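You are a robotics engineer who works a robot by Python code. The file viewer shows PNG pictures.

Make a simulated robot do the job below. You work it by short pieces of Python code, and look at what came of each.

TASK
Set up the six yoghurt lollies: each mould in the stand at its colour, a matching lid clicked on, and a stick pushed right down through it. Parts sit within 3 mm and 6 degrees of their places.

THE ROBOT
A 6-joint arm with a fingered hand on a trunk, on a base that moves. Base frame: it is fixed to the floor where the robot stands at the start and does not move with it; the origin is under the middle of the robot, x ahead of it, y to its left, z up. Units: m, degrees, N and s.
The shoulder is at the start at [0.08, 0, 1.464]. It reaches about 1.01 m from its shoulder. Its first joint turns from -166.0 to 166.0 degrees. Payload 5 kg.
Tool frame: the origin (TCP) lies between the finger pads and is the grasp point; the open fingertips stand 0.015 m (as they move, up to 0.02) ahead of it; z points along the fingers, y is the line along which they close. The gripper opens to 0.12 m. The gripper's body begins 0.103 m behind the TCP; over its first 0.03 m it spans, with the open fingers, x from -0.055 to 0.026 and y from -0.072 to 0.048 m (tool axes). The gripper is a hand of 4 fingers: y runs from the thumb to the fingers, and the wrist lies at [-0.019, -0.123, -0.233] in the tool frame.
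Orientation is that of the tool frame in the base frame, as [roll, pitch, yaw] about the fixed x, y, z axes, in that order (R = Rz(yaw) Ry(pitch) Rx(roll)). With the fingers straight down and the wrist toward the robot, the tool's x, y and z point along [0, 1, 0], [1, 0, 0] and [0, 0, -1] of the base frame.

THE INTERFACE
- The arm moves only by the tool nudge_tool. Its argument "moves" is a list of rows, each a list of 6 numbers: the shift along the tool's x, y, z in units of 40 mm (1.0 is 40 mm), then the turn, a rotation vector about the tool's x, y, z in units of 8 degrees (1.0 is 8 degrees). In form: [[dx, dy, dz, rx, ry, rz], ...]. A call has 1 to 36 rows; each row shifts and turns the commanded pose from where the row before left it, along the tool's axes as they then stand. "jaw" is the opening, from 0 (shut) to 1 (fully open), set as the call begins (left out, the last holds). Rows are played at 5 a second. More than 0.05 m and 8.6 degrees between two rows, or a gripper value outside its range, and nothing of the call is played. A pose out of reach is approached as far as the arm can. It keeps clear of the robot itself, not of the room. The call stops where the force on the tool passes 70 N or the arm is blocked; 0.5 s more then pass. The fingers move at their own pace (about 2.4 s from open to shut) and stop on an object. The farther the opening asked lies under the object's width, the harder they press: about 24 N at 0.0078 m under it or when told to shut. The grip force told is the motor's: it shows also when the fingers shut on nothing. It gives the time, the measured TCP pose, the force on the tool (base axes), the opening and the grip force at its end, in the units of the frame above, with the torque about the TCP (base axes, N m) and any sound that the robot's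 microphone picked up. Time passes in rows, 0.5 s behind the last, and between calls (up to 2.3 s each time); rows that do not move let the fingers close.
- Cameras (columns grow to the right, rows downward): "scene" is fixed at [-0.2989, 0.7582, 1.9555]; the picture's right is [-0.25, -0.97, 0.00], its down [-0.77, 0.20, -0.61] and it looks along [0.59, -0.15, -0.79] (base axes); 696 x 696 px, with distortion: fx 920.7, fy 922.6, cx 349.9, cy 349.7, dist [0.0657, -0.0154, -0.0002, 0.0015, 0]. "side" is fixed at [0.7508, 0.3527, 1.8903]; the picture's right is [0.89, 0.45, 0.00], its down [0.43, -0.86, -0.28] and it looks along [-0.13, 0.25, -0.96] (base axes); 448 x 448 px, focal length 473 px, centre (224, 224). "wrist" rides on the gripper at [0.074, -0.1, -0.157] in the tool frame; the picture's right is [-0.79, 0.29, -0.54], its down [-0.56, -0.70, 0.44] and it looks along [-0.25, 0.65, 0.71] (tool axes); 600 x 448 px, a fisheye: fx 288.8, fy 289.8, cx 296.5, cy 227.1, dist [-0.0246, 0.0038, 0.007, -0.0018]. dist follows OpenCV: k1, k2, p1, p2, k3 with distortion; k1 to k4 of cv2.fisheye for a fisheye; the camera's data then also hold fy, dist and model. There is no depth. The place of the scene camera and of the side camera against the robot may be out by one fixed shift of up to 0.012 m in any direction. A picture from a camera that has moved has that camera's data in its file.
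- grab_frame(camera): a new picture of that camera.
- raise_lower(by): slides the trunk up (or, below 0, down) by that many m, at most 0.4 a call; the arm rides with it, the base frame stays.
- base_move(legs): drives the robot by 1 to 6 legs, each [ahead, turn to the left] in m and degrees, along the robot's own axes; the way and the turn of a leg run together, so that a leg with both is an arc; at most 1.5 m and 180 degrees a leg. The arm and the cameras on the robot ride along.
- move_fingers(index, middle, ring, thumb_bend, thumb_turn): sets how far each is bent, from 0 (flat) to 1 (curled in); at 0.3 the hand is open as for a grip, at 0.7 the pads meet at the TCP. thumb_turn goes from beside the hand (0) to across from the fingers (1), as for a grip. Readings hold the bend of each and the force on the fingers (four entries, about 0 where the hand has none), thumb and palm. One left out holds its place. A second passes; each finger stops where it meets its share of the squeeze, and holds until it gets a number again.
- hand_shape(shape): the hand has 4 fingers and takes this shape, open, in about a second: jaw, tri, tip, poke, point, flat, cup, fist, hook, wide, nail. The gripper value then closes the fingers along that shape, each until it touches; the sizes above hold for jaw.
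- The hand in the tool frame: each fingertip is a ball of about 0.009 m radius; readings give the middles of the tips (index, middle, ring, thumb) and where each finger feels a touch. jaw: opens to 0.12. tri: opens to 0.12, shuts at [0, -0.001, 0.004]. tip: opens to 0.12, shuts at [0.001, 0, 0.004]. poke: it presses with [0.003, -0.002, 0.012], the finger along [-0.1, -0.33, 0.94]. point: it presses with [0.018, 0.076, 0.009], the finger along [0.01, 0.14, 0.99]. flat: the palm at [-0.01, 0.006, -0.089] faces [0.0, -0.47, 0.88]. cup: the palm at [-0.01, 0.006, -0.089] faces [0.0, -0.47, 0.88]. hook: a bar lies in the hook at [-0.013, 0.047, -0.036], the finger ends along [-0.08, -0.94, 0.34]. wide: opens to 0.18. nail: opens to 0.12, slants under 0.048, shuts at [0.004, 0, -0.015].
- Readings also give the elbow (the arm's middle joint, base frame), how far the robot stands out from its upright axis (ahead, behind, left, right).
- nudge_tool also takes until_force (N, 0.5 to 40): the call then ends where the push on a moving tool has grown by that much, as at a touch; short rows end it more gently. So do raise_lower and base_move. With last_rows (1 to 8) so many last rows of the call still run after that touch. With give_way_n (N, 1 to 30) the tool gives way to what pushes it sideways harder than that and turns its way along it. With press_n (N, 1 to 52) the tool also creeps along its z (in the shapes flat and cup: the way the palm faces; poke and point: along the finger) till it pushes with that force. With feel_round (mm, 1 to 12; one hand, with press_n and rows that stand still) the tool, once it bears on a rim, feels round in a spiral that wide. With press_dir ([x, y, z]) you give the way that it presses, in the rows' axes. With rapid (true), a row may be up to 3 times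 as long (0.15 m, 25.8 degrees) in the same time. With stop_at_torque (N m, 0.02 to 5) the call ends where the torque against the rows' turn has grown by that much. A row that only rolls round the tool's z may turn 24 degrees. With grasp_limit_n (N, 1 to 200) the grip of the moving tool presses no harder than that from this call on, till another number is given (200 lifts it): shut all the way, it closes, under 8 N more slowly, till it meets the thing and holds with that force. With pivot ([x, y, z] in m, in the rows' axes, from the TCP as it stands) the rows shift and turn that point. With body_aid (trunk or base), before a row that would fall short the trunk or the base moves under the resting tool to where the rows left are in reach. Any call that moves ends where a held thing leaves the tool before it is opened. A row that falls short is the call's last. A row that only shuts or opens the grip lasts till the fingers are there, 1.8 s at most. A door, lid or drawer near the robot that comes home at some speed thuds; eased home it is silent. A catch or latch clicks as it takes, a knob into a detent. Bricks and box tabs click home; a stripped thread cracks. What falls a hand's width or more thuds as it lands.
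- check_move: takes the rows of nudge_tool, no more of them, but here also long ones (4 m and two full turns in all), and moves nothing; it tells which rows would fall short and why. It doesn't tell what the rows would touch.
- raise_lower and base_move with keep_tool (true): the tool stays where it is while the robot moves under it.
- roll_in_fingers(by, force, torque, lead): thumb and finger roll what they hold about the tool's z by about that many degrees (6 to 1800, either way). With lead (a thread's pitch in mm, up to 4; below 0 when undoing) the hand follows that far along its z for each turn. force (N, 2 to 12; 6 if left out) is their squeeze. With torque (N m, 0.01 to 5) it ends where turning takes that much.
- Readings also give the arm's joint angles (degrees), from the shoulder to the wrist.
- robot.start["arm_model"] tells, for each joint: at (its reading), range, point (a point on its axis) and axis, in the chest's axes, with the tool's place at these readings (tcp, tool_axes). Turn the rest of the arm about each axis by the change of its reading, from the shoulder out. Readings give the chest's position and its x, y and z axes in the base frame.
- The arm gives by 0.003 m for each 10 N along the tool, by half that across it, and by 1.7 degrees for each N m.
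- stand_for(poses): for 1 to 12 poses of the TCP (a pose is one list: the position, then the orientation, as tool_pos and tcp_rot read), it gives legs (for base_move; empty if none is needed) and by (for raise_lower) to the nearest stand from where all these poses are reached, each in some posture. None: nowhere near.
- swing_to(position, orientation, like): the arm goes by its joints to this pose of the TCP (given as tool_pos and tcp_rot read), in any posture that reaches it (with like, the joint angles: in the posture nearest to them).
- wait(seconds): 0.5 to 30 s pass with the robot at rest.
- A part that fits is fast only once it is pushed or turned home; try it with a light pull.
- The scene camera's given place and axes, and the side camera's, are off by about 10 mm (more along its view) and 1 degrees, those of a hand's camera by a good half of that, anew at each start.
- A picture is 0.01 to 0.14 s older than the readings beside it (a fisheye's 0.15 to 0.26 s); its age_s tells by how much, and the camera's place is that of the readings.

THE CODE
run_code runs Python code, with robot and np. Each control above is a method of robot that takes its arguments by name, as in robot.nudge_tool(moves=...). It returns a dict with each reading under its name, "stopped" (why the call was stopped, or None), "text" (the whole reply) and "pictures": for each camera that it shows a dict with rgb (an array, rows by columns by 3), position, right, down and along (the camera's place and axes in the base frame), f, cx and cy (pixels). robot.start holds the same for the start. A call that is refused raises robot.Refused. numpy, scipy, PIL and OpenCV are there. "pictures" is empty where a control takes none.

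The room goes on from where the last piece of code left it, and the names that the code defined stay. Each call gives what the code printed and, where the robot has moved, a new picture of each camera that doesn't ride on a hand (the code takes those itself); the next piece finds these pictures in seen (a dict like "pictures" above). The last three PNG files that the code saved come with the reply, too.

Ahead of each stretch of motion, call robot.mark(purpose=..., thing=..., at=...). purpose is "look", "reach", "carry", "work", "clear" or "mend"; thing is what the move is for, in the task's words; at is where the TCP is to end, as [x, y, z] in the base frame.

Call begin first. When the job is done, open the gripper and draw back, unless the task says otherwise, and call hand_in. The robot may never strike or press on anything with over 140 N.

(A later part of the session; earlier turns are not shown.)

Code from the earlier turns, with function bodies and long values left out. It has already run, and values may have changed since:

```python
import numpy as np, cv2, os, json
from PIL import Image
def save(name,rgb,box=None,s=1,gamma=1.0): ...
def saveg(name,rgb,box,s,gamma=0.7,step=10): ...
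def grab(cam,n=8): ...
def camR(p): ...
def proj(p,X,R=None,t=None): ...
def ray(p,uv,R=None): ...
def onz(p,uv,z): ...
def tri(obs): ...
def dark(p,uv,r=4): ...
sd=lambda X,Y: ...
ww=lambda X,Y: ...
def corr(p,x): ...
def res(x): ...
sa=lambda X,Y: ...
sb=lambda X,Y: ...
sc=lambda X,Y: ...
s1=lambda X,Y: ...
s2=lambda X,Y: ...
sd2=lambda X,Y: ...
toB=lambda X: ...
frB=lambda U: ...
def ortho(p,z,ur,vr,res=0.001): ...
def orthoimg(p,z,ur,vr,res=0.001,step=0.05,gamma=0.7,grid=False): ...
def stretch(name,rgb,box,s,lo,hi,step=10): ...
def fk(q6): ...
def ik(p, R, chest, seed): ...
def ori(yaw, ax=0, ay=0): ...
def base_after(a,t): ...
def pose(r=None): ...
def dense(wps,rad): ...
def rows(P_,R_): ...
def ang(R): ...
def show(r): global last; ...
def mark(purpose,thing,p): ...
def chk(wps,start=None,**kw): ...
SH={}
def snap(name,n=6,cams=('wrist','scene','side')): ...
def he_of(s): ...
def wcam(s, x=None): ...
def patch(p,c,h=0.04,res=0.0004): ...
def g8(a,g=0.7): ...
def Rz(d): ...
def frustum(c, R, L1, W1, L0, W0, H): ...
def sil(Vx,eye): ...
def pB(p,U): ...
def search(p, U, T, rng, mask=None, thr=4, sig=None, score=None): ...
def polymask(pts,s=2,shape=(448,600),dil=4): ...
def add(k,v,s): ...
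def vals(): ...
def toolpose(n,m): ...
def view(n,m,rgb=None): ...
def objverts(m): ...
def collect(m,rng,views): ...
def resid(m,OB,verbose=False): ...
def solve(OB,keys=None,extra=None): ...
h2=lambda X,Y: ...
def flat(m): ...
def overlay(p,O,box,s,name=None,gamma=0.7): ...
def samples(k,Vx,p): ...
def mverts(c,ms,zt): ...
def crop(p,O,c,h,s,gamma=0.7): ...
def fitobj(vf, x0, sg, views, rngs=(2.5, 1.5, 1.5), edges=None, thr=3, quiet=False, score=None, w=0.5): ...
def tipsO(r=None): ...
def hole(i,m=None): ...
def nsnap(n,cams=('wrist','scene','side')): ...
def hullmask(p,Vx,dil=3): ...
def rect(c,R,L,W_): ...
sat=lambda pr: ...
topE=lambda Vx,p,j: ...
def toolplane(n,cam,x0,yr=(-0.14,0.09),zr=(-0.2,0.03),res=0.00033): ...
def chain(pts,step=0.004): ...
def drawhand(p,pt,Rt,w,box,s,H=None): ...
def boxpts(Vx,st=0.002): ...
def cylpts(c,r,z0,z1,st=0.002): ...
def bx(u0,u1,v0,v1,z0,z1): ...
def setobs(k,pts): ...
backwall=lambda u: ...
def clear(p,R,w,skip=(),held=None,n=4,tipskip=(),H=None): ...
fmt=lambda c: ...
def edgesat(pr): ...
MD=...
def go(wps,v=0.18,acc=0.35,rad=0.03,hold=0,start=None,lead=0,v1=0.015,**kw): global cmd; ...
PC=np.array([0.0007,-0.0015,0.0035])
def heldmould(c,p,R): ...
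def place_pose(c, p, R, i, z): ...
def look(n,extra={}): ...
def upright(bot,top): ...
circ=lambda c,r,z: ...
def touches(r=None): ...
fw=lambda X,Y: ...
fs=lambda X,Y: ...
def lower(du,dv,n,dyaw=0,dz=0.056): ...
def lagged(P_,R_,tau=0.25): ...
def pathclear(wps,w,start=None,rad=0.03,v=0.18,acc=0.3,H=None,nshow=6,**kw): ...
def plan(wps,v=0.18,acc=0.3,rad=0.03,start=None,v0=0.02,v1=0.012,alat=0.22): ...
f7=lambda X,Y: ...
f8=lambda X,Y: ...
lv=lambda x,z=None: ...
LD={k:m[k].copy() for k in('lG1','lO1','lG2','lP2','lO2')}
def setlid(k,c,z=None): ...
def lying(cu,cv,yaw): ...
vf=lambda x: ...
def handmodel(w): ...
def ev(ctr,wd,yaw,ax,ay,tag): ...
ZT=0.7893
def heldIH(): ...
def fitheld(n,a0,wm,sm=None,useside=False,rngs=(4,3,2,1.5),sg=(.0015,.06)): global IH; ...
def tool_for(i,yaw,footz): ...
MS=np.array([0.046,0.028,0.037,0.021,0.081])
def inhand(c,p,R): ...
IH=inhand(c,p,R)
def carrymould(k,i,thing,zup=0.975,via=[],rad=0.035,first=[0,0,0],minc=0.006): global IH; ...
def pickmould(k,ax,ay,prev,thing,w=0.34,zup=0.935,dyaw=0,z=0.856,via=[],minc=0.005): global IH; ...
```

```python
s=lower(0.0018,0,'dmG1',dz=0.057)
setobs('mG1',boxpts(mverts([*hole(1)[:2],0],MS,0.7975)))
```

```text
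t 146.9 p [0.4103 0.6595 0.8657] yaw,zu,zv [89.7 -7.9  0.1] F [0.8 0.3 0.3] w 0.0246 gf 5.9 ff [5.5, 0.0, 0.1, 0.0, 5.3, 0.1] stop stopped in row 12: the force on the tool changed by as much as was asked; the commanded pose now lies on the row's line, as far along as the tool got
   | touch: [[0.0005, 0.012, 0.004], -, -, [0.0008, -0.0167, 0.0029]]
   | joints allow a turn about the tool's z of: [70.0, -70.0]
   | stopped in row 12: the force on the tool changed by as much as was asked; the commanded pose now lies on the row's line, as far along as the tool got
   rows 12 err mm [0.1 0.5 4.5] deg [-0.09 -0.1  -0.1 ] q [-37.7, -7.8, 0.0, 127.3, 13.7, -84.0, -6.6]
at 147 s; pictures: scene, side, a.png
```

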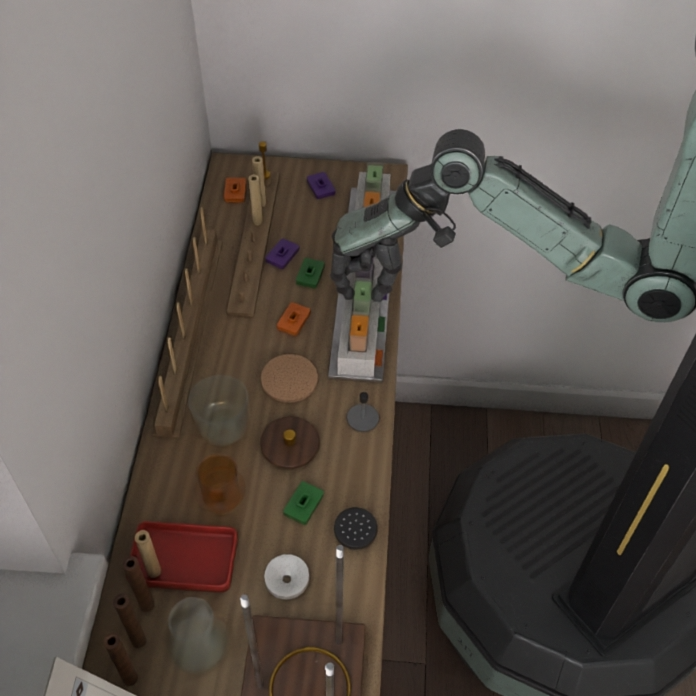

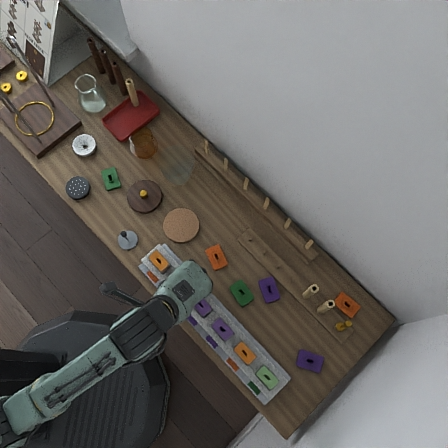

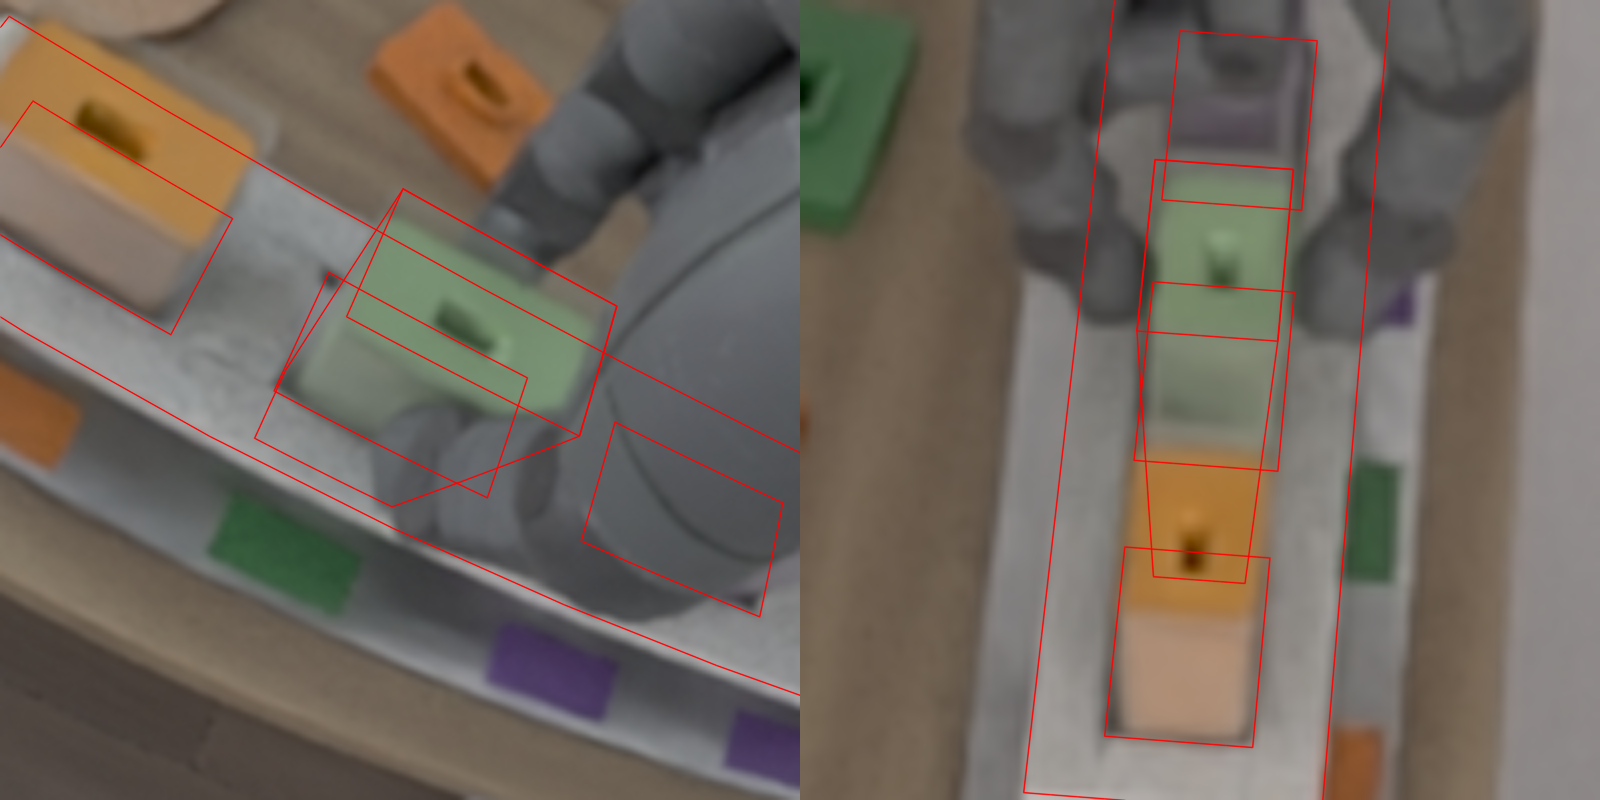

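```python
m=vals()
def lidO(c,zt=0.798,ch=0.005,cl=0.020,cw=0.011):
    return {'l':frustum(np.array([c[0],c[1],zt]),Rz(c[2]),.054,.036,.054,.036,zt-ZT),'c':frustum(np.array([c[0],c[1],zt+ch]),Rz(c[2]),cl,cw,cl,cw,ch)}
ims=[]
for n,k in(('t2','lP1'),('t8','lP1'),('g1c','lG1'),('a2','lO2')):
    c=LD[k];p_=view(n,m);X=np.array([c[0],c[1],0.798]);ims.append(np.vstack([crop(p_,{},X,40,5,0.6),crop(p_,lidO(c),X,40,5,0.6)]))
Image.fromarray(np.hstack(ims)).save('a.png')
ims=[]
for n in('gmG2','drop','amP1','gmP2'):
    p_=view(n,m);ims.append(crop(p_,{},np.array([0.3,0.928,0.84]) if n!='amP1' else np.array([0.2,0.928,0.84]),90,4,0.7))
Image.fromarray(np.vstack([np.hstack(ims[:2]),np.hstack(ims[2:])])).save('b.png')
```

```text
at 147 s; pictures: a.png, b.png
```

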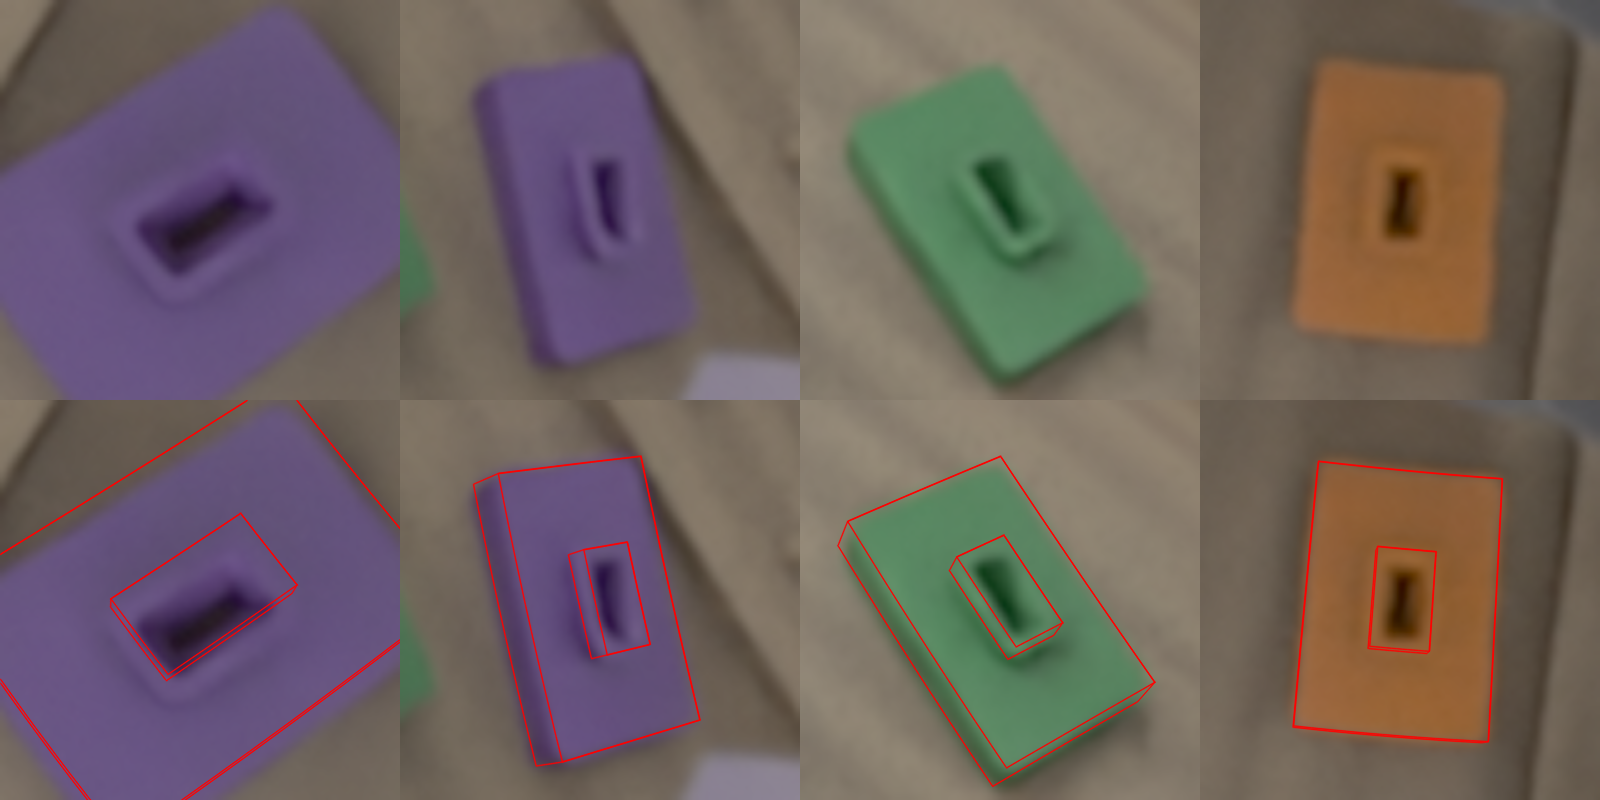

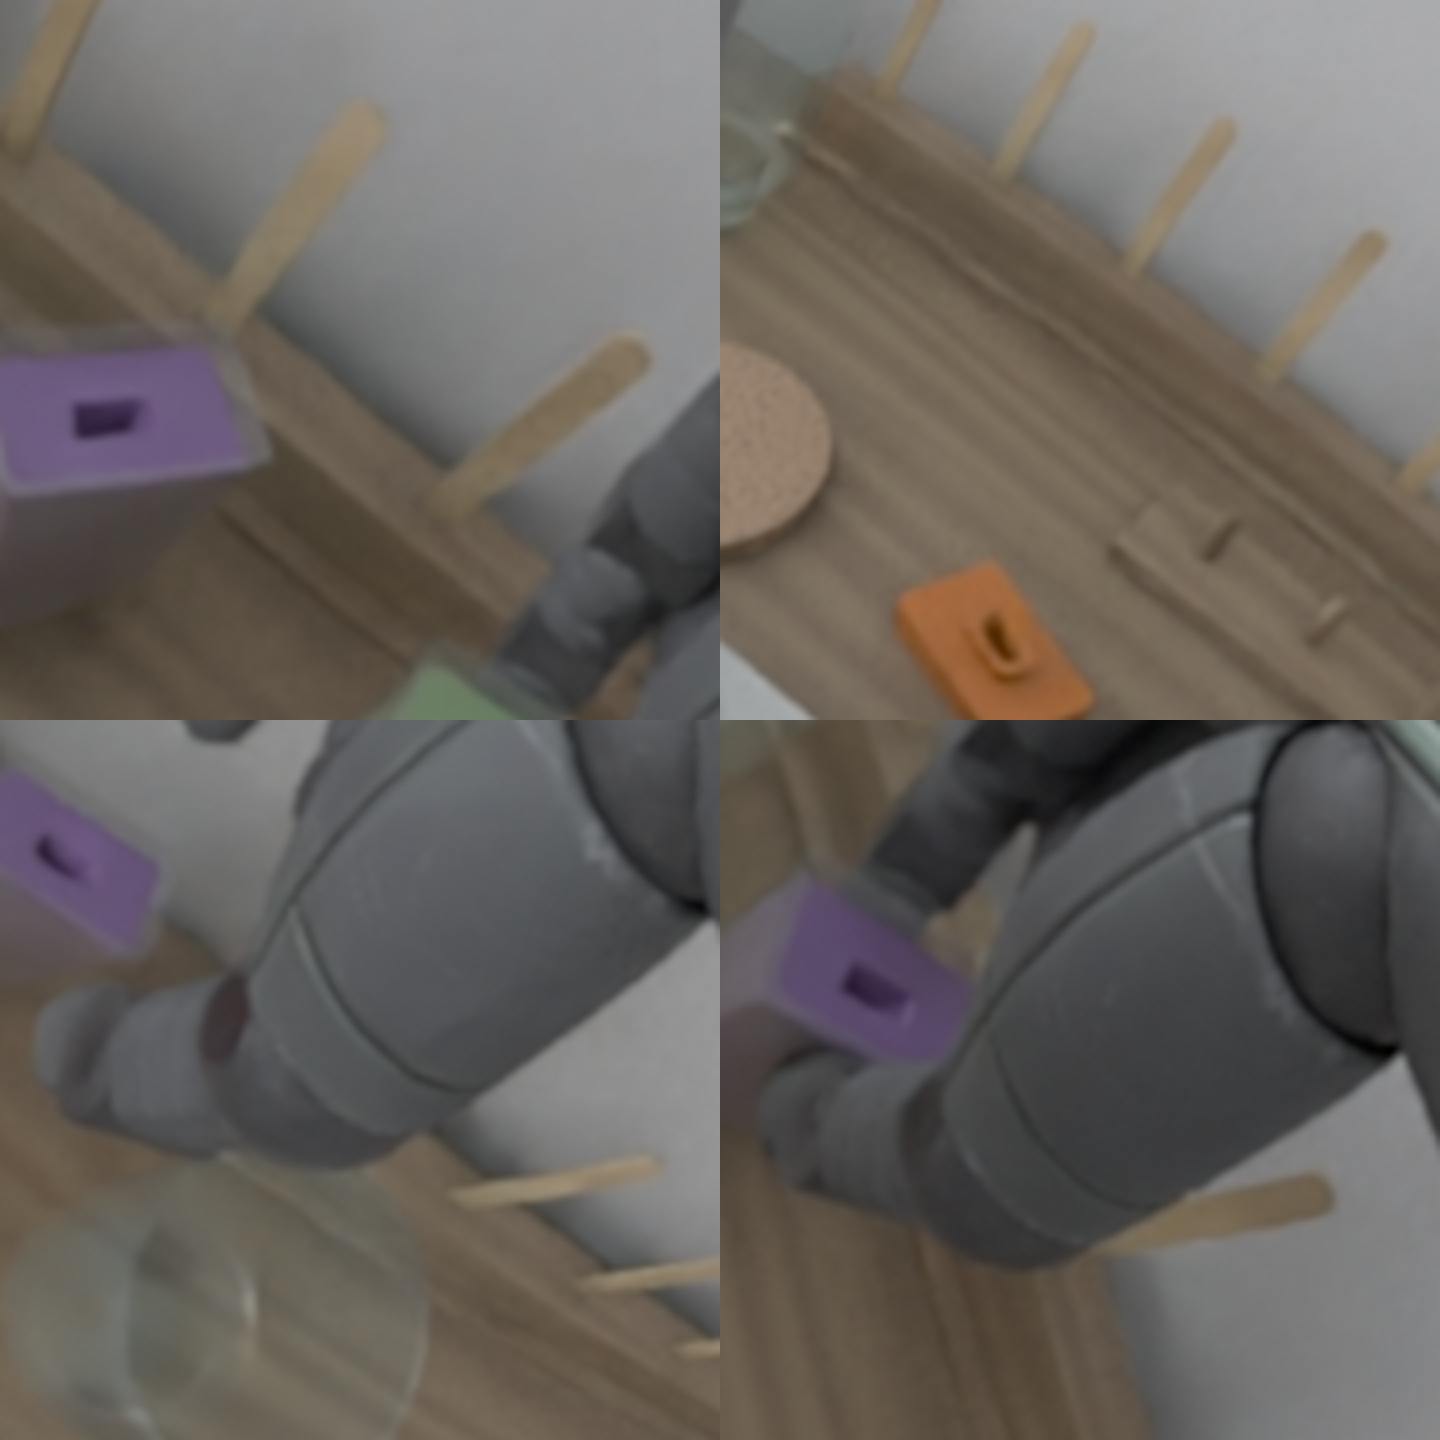

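```python
c=LD['lO1'];Rg=ori(c[2]+90);p,R=pose()
wps=[([p[0],p[1],0.92],R),([c[0],c[1]-0.002,0.92],Rg),([c[0],c[1],0.885],Rg)]
if pathclear(wps,0.042,tipskip=['mG1'],rad=0.025)>0.005:
    mark('reach','orange lid',[c[0],c[1],0.80])
    r=go(wps,jaw=0.35,lead=1,rad=0.025);print(fmt(clear(*pose(),0.12)))
    r=show(robot.hand_shape(shape='nail'));print(r['fingertips'])
    p,R=pose();r=go([([c[0],c[1],0.835],Rg)],v=0.03,jaw=0.18,hold=1);print(r['fingertips'],r['bend'])
    IH=None;s=look('n1',dict(lidO(c),**tipsO()))
    Image.fromarray(np.hstack([toolplane('n1','scene',0.003,(-0.08,0.07),(-0.11,0.03),0.0002),toolplane('n1','wrist',0.003,(-0.08,0.07),(-0.11,0.03),0.0002)])).save('b.png')
```

```text
rows 13 path clearance: itip/stand 11 mid/mG1 14 ring/mP2 16 ttip/mO1 41 index/table 98 index/backwall 167
t 150.9 p [0.4094 0.7654 0.8855] yaw,zu,zv [72.  -0.3 -0.1] F [0.2 0.6 0.5] w 0.0442 gf 0.1 ff [0.0, 0.0, 0.1, 0.0, 0.1, 0.0] stop None
   | joints allow a turn about the tool's z of: [60.0, -100.0]
   rows 13 err mm [ 2.2 -0.7  0.5] deg [ 0.2   0.2  -0.09] q [-51.2, 7.4, 0.0, 114.8, -11.1, -87.0, 16.2]
ttip/mG1 17 thumb/mG1 25 ttip/mO1 27 thumb/mO1 32
t 151.8 p [0.4095 0.7653 0.8856] yaw,zu,zv [72.  -0.3 -0. ] F [-0.2  0.6 -0.2] w 0.1123 gf 0.0 ff [0.0, 0.1, 0.0, 0.0, 0.0, 0.1] stop None
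[[0.0013, 0.0658, 0.004], [-0.0122, -0.0054, -0.0559], [-0.0335, -0.0072, -0.0659], [0.0, -0.0672, 0.0034]]
t 154.4 p [0.4056 0.7664 0.8358] yaw,zu,zv [72.   0.2  0. ] F [ 0.4 -0.1  1.2] w 0.0222 gf 0.1 ff [0.0, 0.0, 0.1, 0.1, 0.0, 0.1] stop None
   | joints allow a turn about the tool's z of: [80.0, -120.0]
   rows 10 err mm [-1.7  0.3  0.8] deg [-0.1  -0.2  -0.09] q [-51.8, 4.9, 0.0, 108.9, -12.1, -78.7, 18.2]
[[0.0039, 0.0187, -0.0153], [-0.0118, -0.0042, -0.0575], [-0.0328, -0.009, -0.0653], [0.0033, -0.0215, -0.0168]] [0.73, 0.93, 0.95, 0.48, 1.0]
Traceback (most recent call last):
  File "code72", line 10, in <module>
    Image.fromarray(np.hstack([toolplane('n1','scene',0.003,(-0.08,0.07),(-0.11,0.03),0.0002),toolplane('n1','wrist',0.003,(-0.08,0.07),(-0.11,0.03),0.0002)])).save('b.png')
                               ~~~~~~~~~^^^^^^^^^^^^^^^^^^^^^^^^^^^^^^^^^^^^^^^^^^^^^^^^^^^^^
  File "code26", line 8, in toolplane
    X=int((y-yr[0])/res);a[:,X]=a[:,X]*0.6+np.array([100,0,0]);cv2.putText(a,'%d'%round(y*1000),(X+2,12),0,0.4,(255,0,0),1)
                                ~^^^^^
IndexError: index 800 is out of bounds for axis 1 with size 751
at 154 s; pictures: scene, side, a.png
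```

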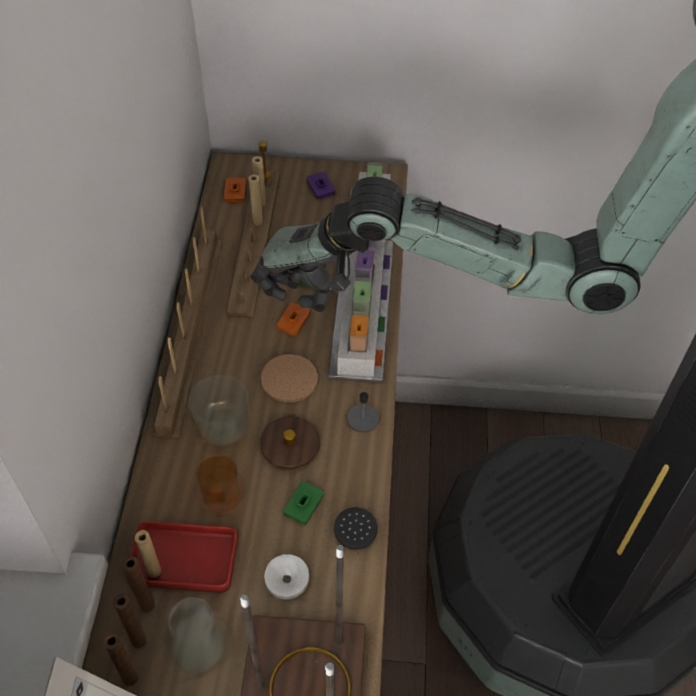

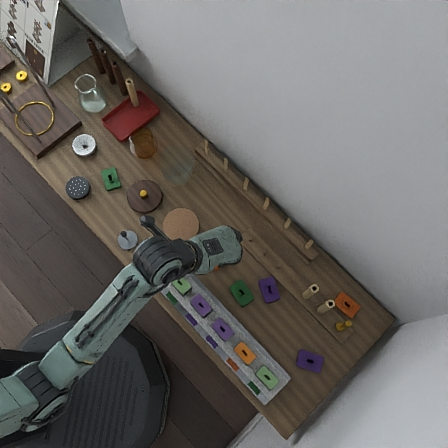

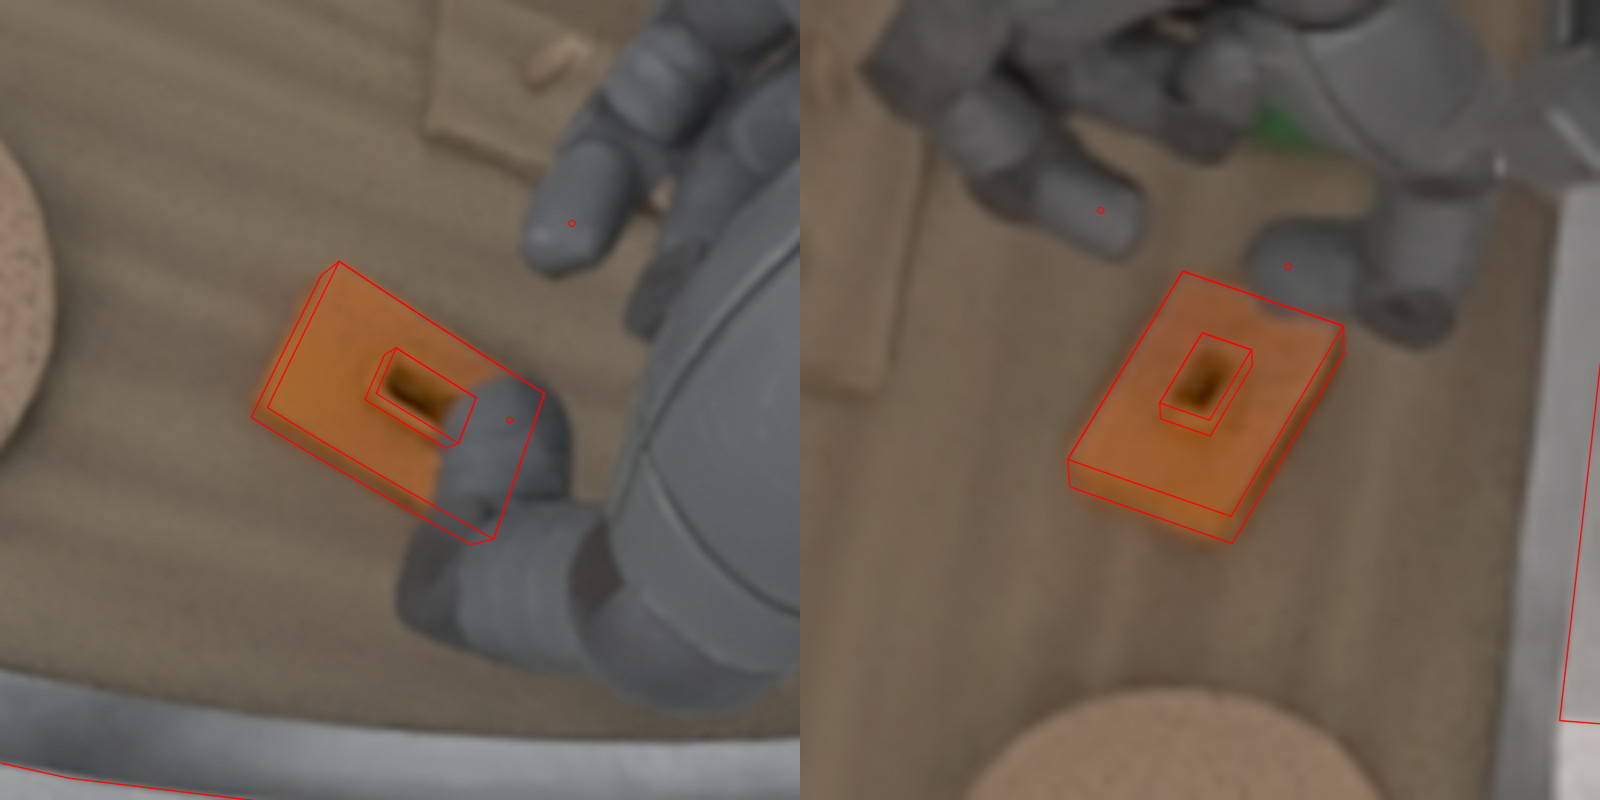

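```python
def toolplane(n,cam,x0,yr=(-0.08,0.07),zr=(-0.11,0.03),res=0.0002,st=0.01):
    m=vals();pt,Rt=toolpose(n,m);p=view(n,m) if cam=='wrist' else view(cam,m,SH[n][cam]['rgb'])
    ys=np.arange(yr[0],yr[1],res);zs=np.arange(zr[0],zr[1],res);Y,Z=np.meshgrid(ys,zs)
    uv=proj(p,np.c_[np.full(Y.size,x0),Y.ravel(),Z.ravel()]@Rt.T+pt).astype(np.float32)
    a=g8(cv2.remap(p['rgb'].astype(np.float32),uv[:,0].reshape(Y.shape),uv[:,1].reshape(Y.shape),cv2.INTER_CUBIC),0.6).copy()
    for y in np.arange(yr[0]+st,yr[1]-1e-4,st):
        X=int((y-yr[0])/res);a[:,X]=a[:,X]*0.7+np.array([75,0,0]);cv2.putText(a,'%d'%round(y*1000),(X+2,12),0,0.4,(255,0,0),1)
    for z in np.arange(zr[0]+st,zr[1]-1e-4,st):
        Y_=int((z-zr[0])/res);a[Y_]=a[Y_]*0.7+np.array([75,0,0]);cv2.putText(a,'%d'%round(z*1000),(2,Y_-2),0,0.4,(255,0,0),1)
    return a
Image.fromarray(np.hstack([toolplane('n1','scene',0.004),toolplane('n1','wrist',0.004)])).save('b.png')
```

```text
at 154 s; pictures: b.png
```

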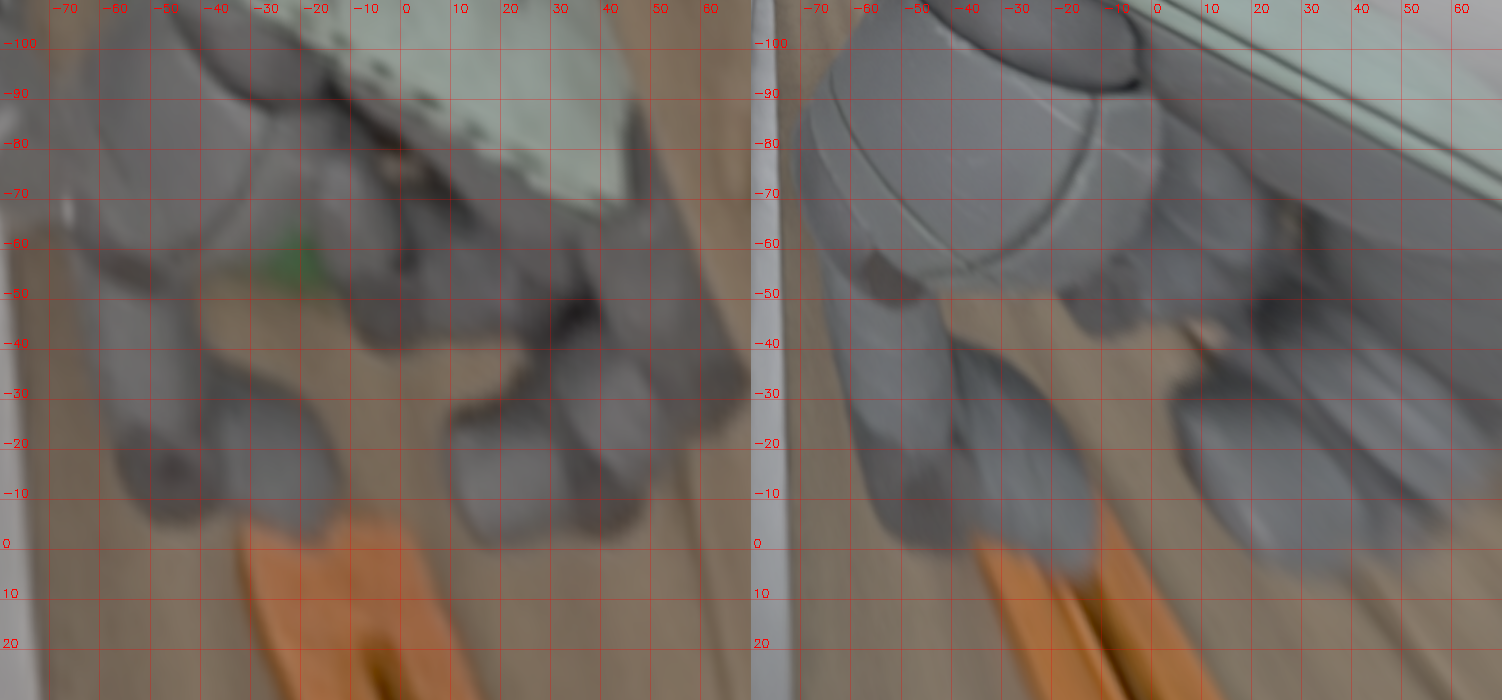

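```python
s=SH['n1'];m=vals()
def greymask(rgb):
    # the hand is neutral to bluish grey, the bench is brown
    a=cv2.GaussianBlur(rgb,(0,0),0.8);d=(a[...,0]-a[...,2])/(a.sum(2)+1);sat_=(a.max(2)-a.min(2))/(a.max(2)+1)
    return (d<0.012)&(sat_<0.16)
HN=polymask([(585,540),(592,505),(640,430),(735,335),(770,310),(830,315),(980,405),(1120,490),(1200,460),(1200,896),(1035,896),(1005,800),(900,730),(860,625),(700,760),(640,765),(528,725),(522,690),(545,640),(555,615),(590,598),(610,620),(612,660),(640,660),(660,560),(650,500),(612,555)],dil=2)
a=g8(s['wrist']['rgb']).copy();cv2.drawContours(a,cv2.findContours(HN.astype(np.uint8),cv2.RETR_EXTERNAL,cv2.CHAIN_APPROX_NONE)[0],-1,(255,0,0),1)
Image.fromarray(cv2.resize(a[180:400,200:420],None,fx=4,fy=4)).save('b.png')
LZ=0.798;LH=0.0105
lidv=lambda x,z=LZ:frustum(np.array([x[0],x[1],z]),Rz(x[2]),.054,.036,.054,.036,LH)
def fitlid(n,c,mask,z=LZ,rngs=(4,2.5,1.5),sg=(.003,.003,4)):
    p_=view(n,vals());x=fitobj(lambda x:[lidv(x,z)],c,sg,[(p_,mask)],rngs=rngs)
    return x
print(LD['lO1']);x_=fitlid('n1',LD['lO1'],HN)
Image.fromarray(crop(view('n1',m),lidO(x_),np.array([x_[0],x_[1],LZ]),60,7)).save('a.png')
print(toB(toolpose('n1',m)[0]),pose()[0])
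```

```text
[  0.4072371    0.76611324 -18.0942746 ]
  fit [  0.407    0.7662 -19.4418] sd [0.0001 0.0001 0.419 ] n 59 med 0.15
[0.40564469 0.76599705 0.83547064] [0.40557143 0.76639086 0.8358    ]
at 154 s; pictures: b.png, a.png
```

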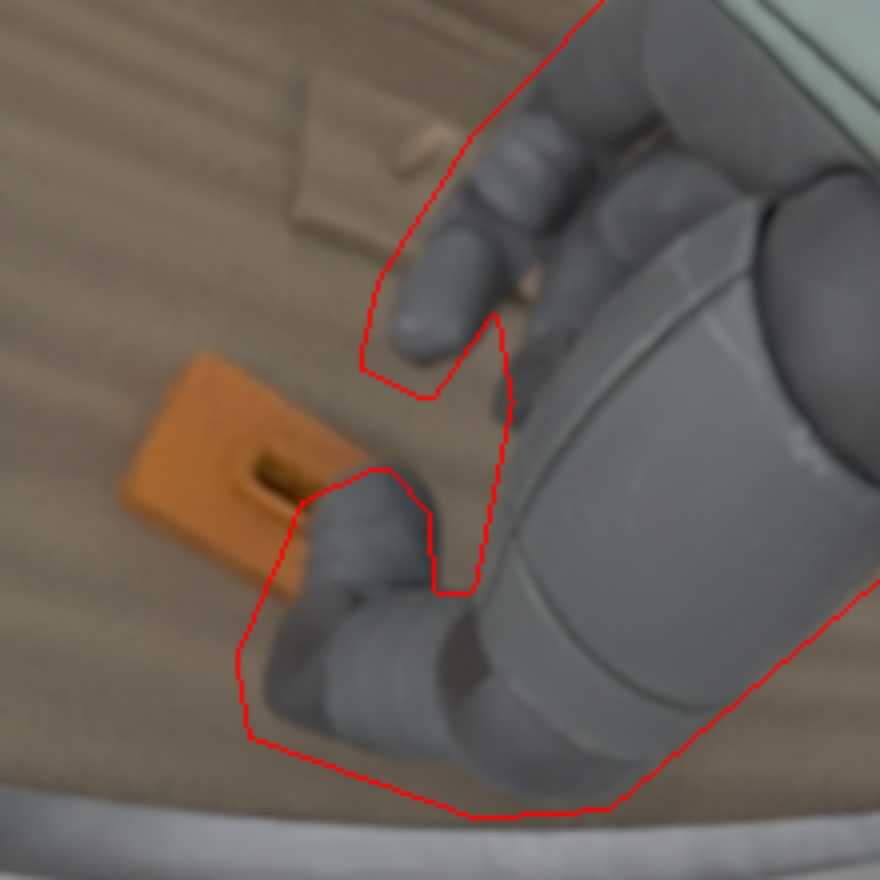

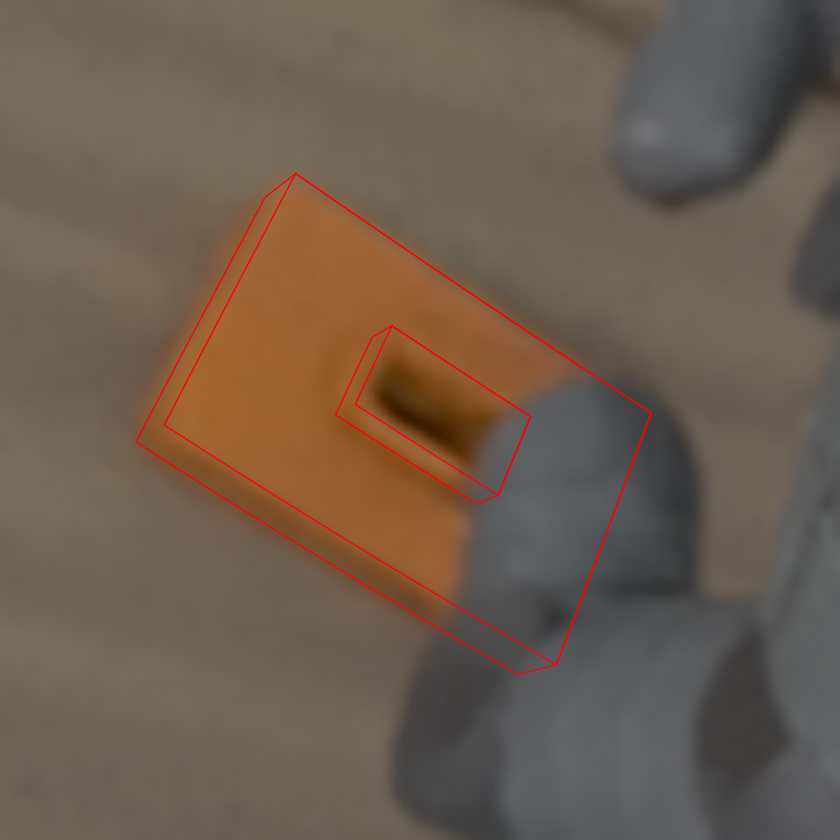

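```python
NC=np.array([0.0036,-0.0014,0]);c=np.array([0.407,0.7662,-19.0]);LD['lO1']=c
Rg=ori(c[2]+90);g=np.array([c[0],c[1],0.785])-Rg@NC
r=go([([g[0],g[1],0.815],Rg),(g,Rg)],v=0.02,rad=0.005,jaw=0.15,until_force=2);print(r['fingertips'])
s=look('n2',dict(lidO(c),**tipsO()))
```

```text
t 157.3 p [0.4116 0.766  0.7943] yaw,zu,zv [71.1  0.3 -0.1] F [-0.8  0.5  0.8] w 0.0187 gf 0.0 ff [0.4, 0.0, 0.0, 0.0, 0.0, 0.0] stop stopped in row 12: the force on the tool changed by as much as was asked; the commanded pose now lies on the row's line, as far along as the tool got
   | touch: [[0.0094, 0.0127, -0.0051], -, -, -]
   | joints allow a turn about the tool's z of: [90.0, -150.0]
   | stopped in row 12: the force on the tool changed by as much as was asked; the commanded pose now lies on the row's line, as far along as the tool got
   rows 13 err mm [ 0.7 -0.4  9.3] deg [-0.  -0.3 -0.1] q [-51.4, 3.5, 0.0, 103.5, -12.8, -72.2, 20.2]
[[0.0041, 0.019, -0.0138], [-0.0121, -0.005, -0.0548], [-0.0327, -0.0085, -0.065], [0.003, -0.0191, -0.0169]]
at 157 s; pictures: scene, side, a.png
```

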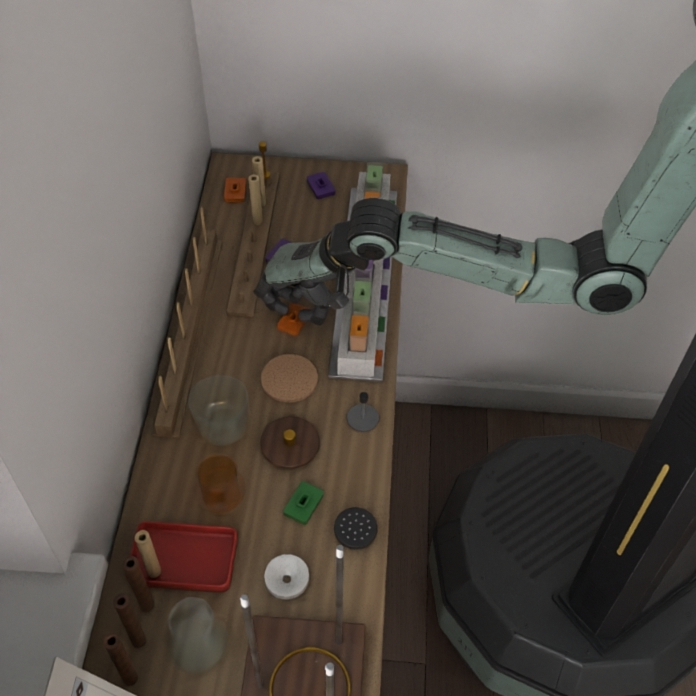

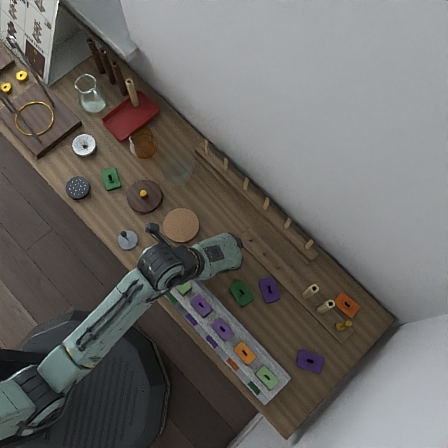

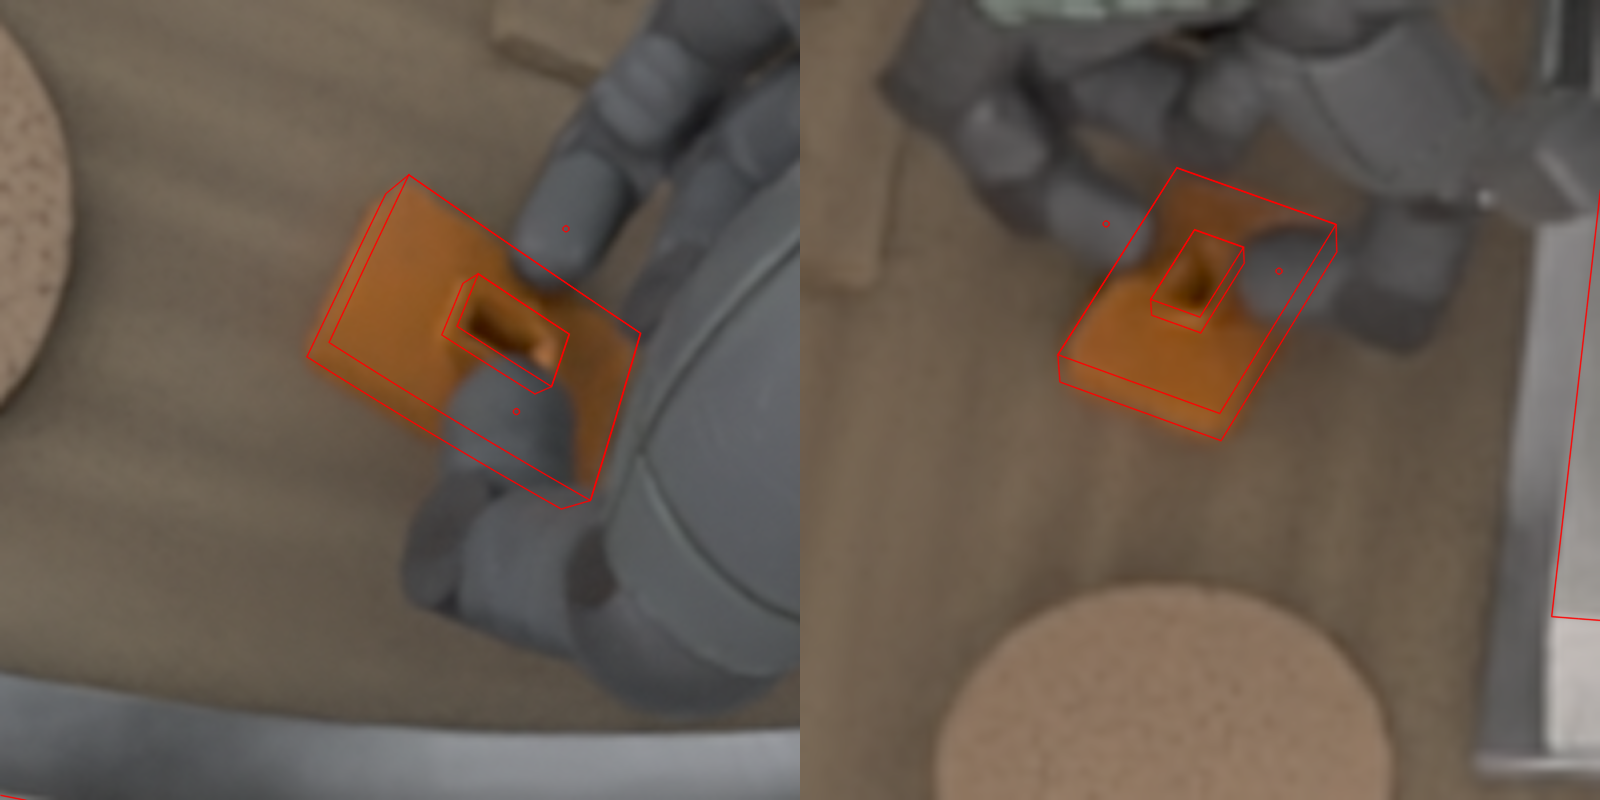

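```python
r=show(robot.nudge_tool(moves=[[0]*6]*2,press_n=3));print(r['fingertips'])
r=show(robot.nudge_tool(moves=[[0]*6]*4,jaw=0,grasp_limit_n=5,press_n=3));print(r['fingertips'])
s=look('n3',dict(lidO(c),**tipsO()))
```

```text
t 158.2 p [0.4113 0.7667 0.7931] yaw,zu,zv [71.1  0.2  0. ] F [-0.1  0.9  2.5] w 0.0193 gf 0.2 ff [2.5, 0.0, 0.0, 0.0, 0.0, 0.0] stop None
   | mean force: [-0.03, 0.05, 2.02]
   | touch: [[0.0085, 0.0133, -0.0054], -, -, -]
   | joints allow a turn about the tool's z of: [90.0, -150.0]
[[0.0047, 0.0183, -0.0158], [-0.0121, -0.005, -0.0548], [-0.0327, -0.0085, -0.065], [0.003, -0.0191, -0.0169]]
t 159.8 p [0.4119 0.7659 0.7929] yaw,zu,zv [71.   0.2  0. ] F [ 0.5 -0.   4. ] w 0.008 gf 5.5 ff [6.0, 0.1, 0.0, 0.1, 4.6, 0.1] stop None
   | mean force: [-0.15, -0.33, 3.08]
   | touch: [[0.004, 0.0056, -0.0081], -, -, [0.0019, -0.0094, -0.0107]]
   | joints allow a turn about the tool's z of: [90.0, -150.0]
[[0.0067, 0.0113, -0.0145], [-0.0114, -0.0051, -0.0607], [-0.0335, -0.0085, -0.0704], [0.0032, -0.0175, -0.0155]]
at 160 s; pictures: scene, side, a.png
```

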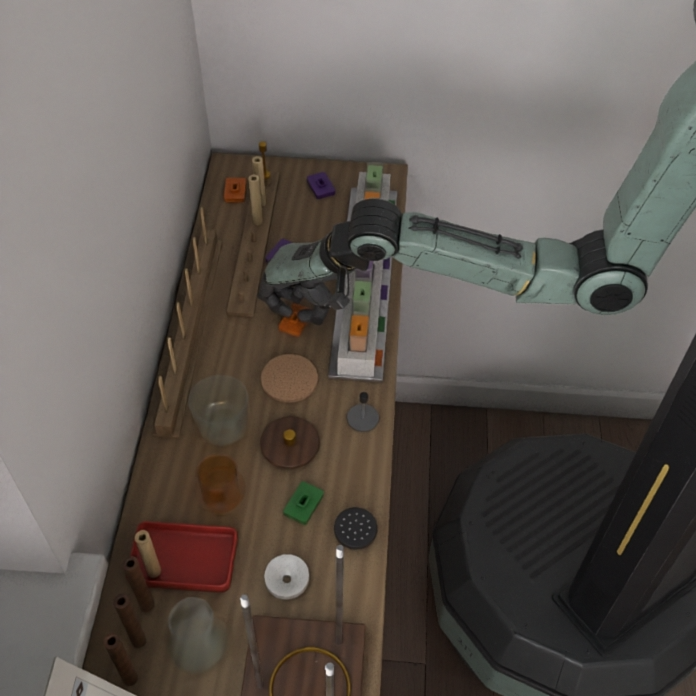

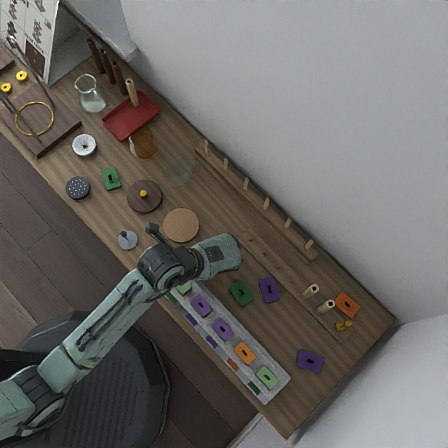

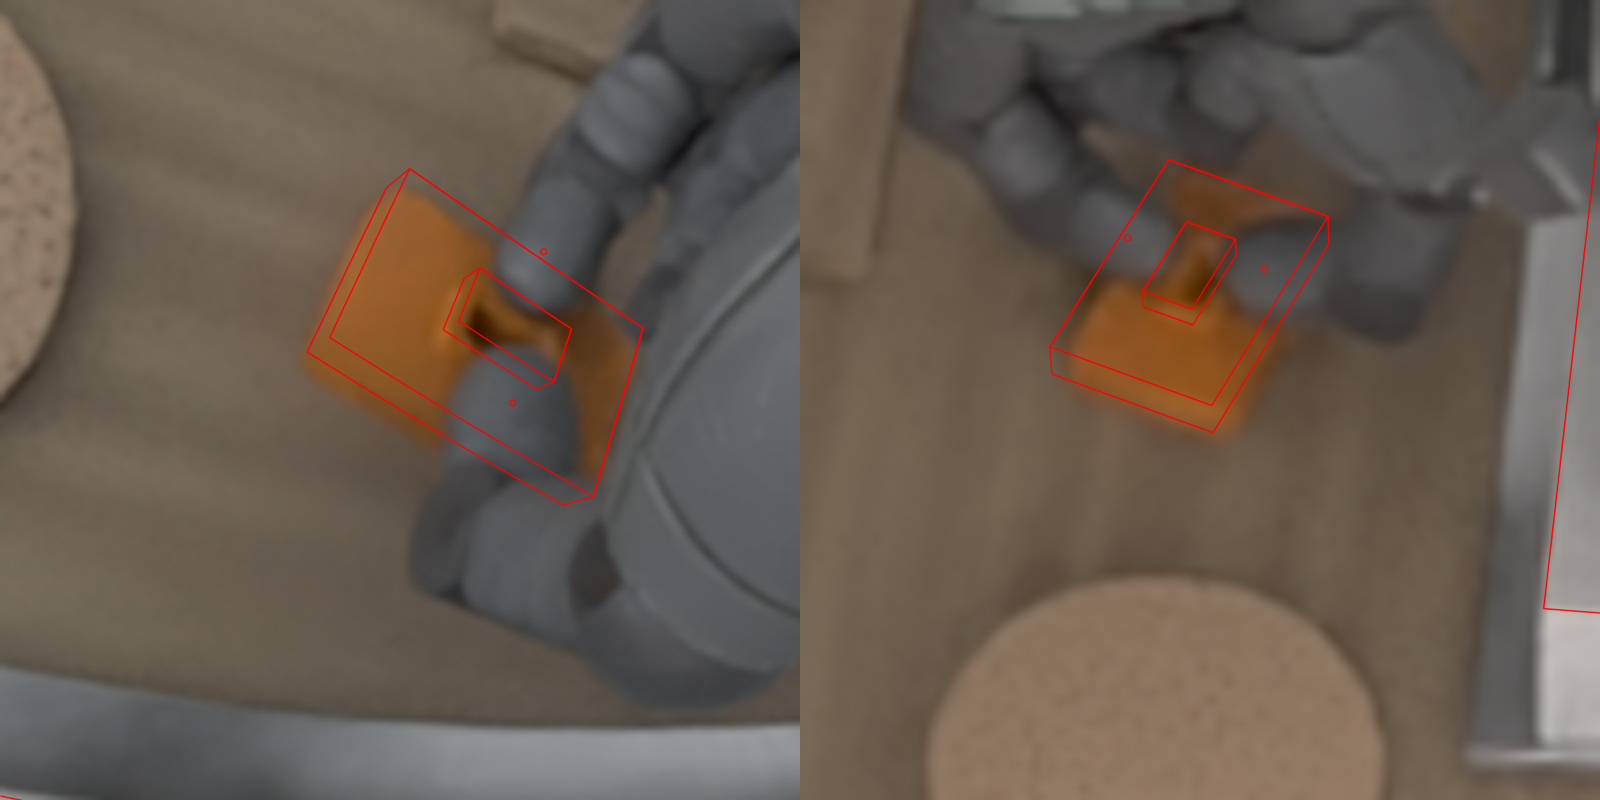

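```python
p,R=pose();mark('carry','orange lid',[0.343,0.658,0.875])
r=go([(p+[0,0,0.018],R)],v=0.04,hold=1);print(r['fingertips'])
p,R=pose();s=look('n4',lidO([0.4065,0.7635,-20],0.799+p[2]-0.7935))
```

```text
t 160.8 p [0.4117 0.7654 0.8094] yaw,zu,zv [71.1  0.3 -0.1] F [ 0.5 -0.2  0.4] w 0.0072 gf 4.5 ff [4.7, 0.0, 0.0, 0.1, 4.8, 0.1] stop None
   | touch: [[0.0008, 0.0036, -0.008], -, -, [-0.0001, -0.0092, -0.0077]]
   | joints allow a turn about the tool's z of: [80.0, -130.0]
   rows 4 err mm [-0.2 -0.5 -1.5] deg [ 0.1 -0.1 -0.1] q [-51.4, 3.9, 0.0, 105.6, -12.7, -74.7, 19.7]
[[0.0064, 0.0114, -0.0141], [-0.0114, -0.0032, -0.0679], [-0.0325, -0.0059, -0.0755], [0.0018, -0.0176, -0.0174]]
at 161 s; pictures: scene, side, a.png
```

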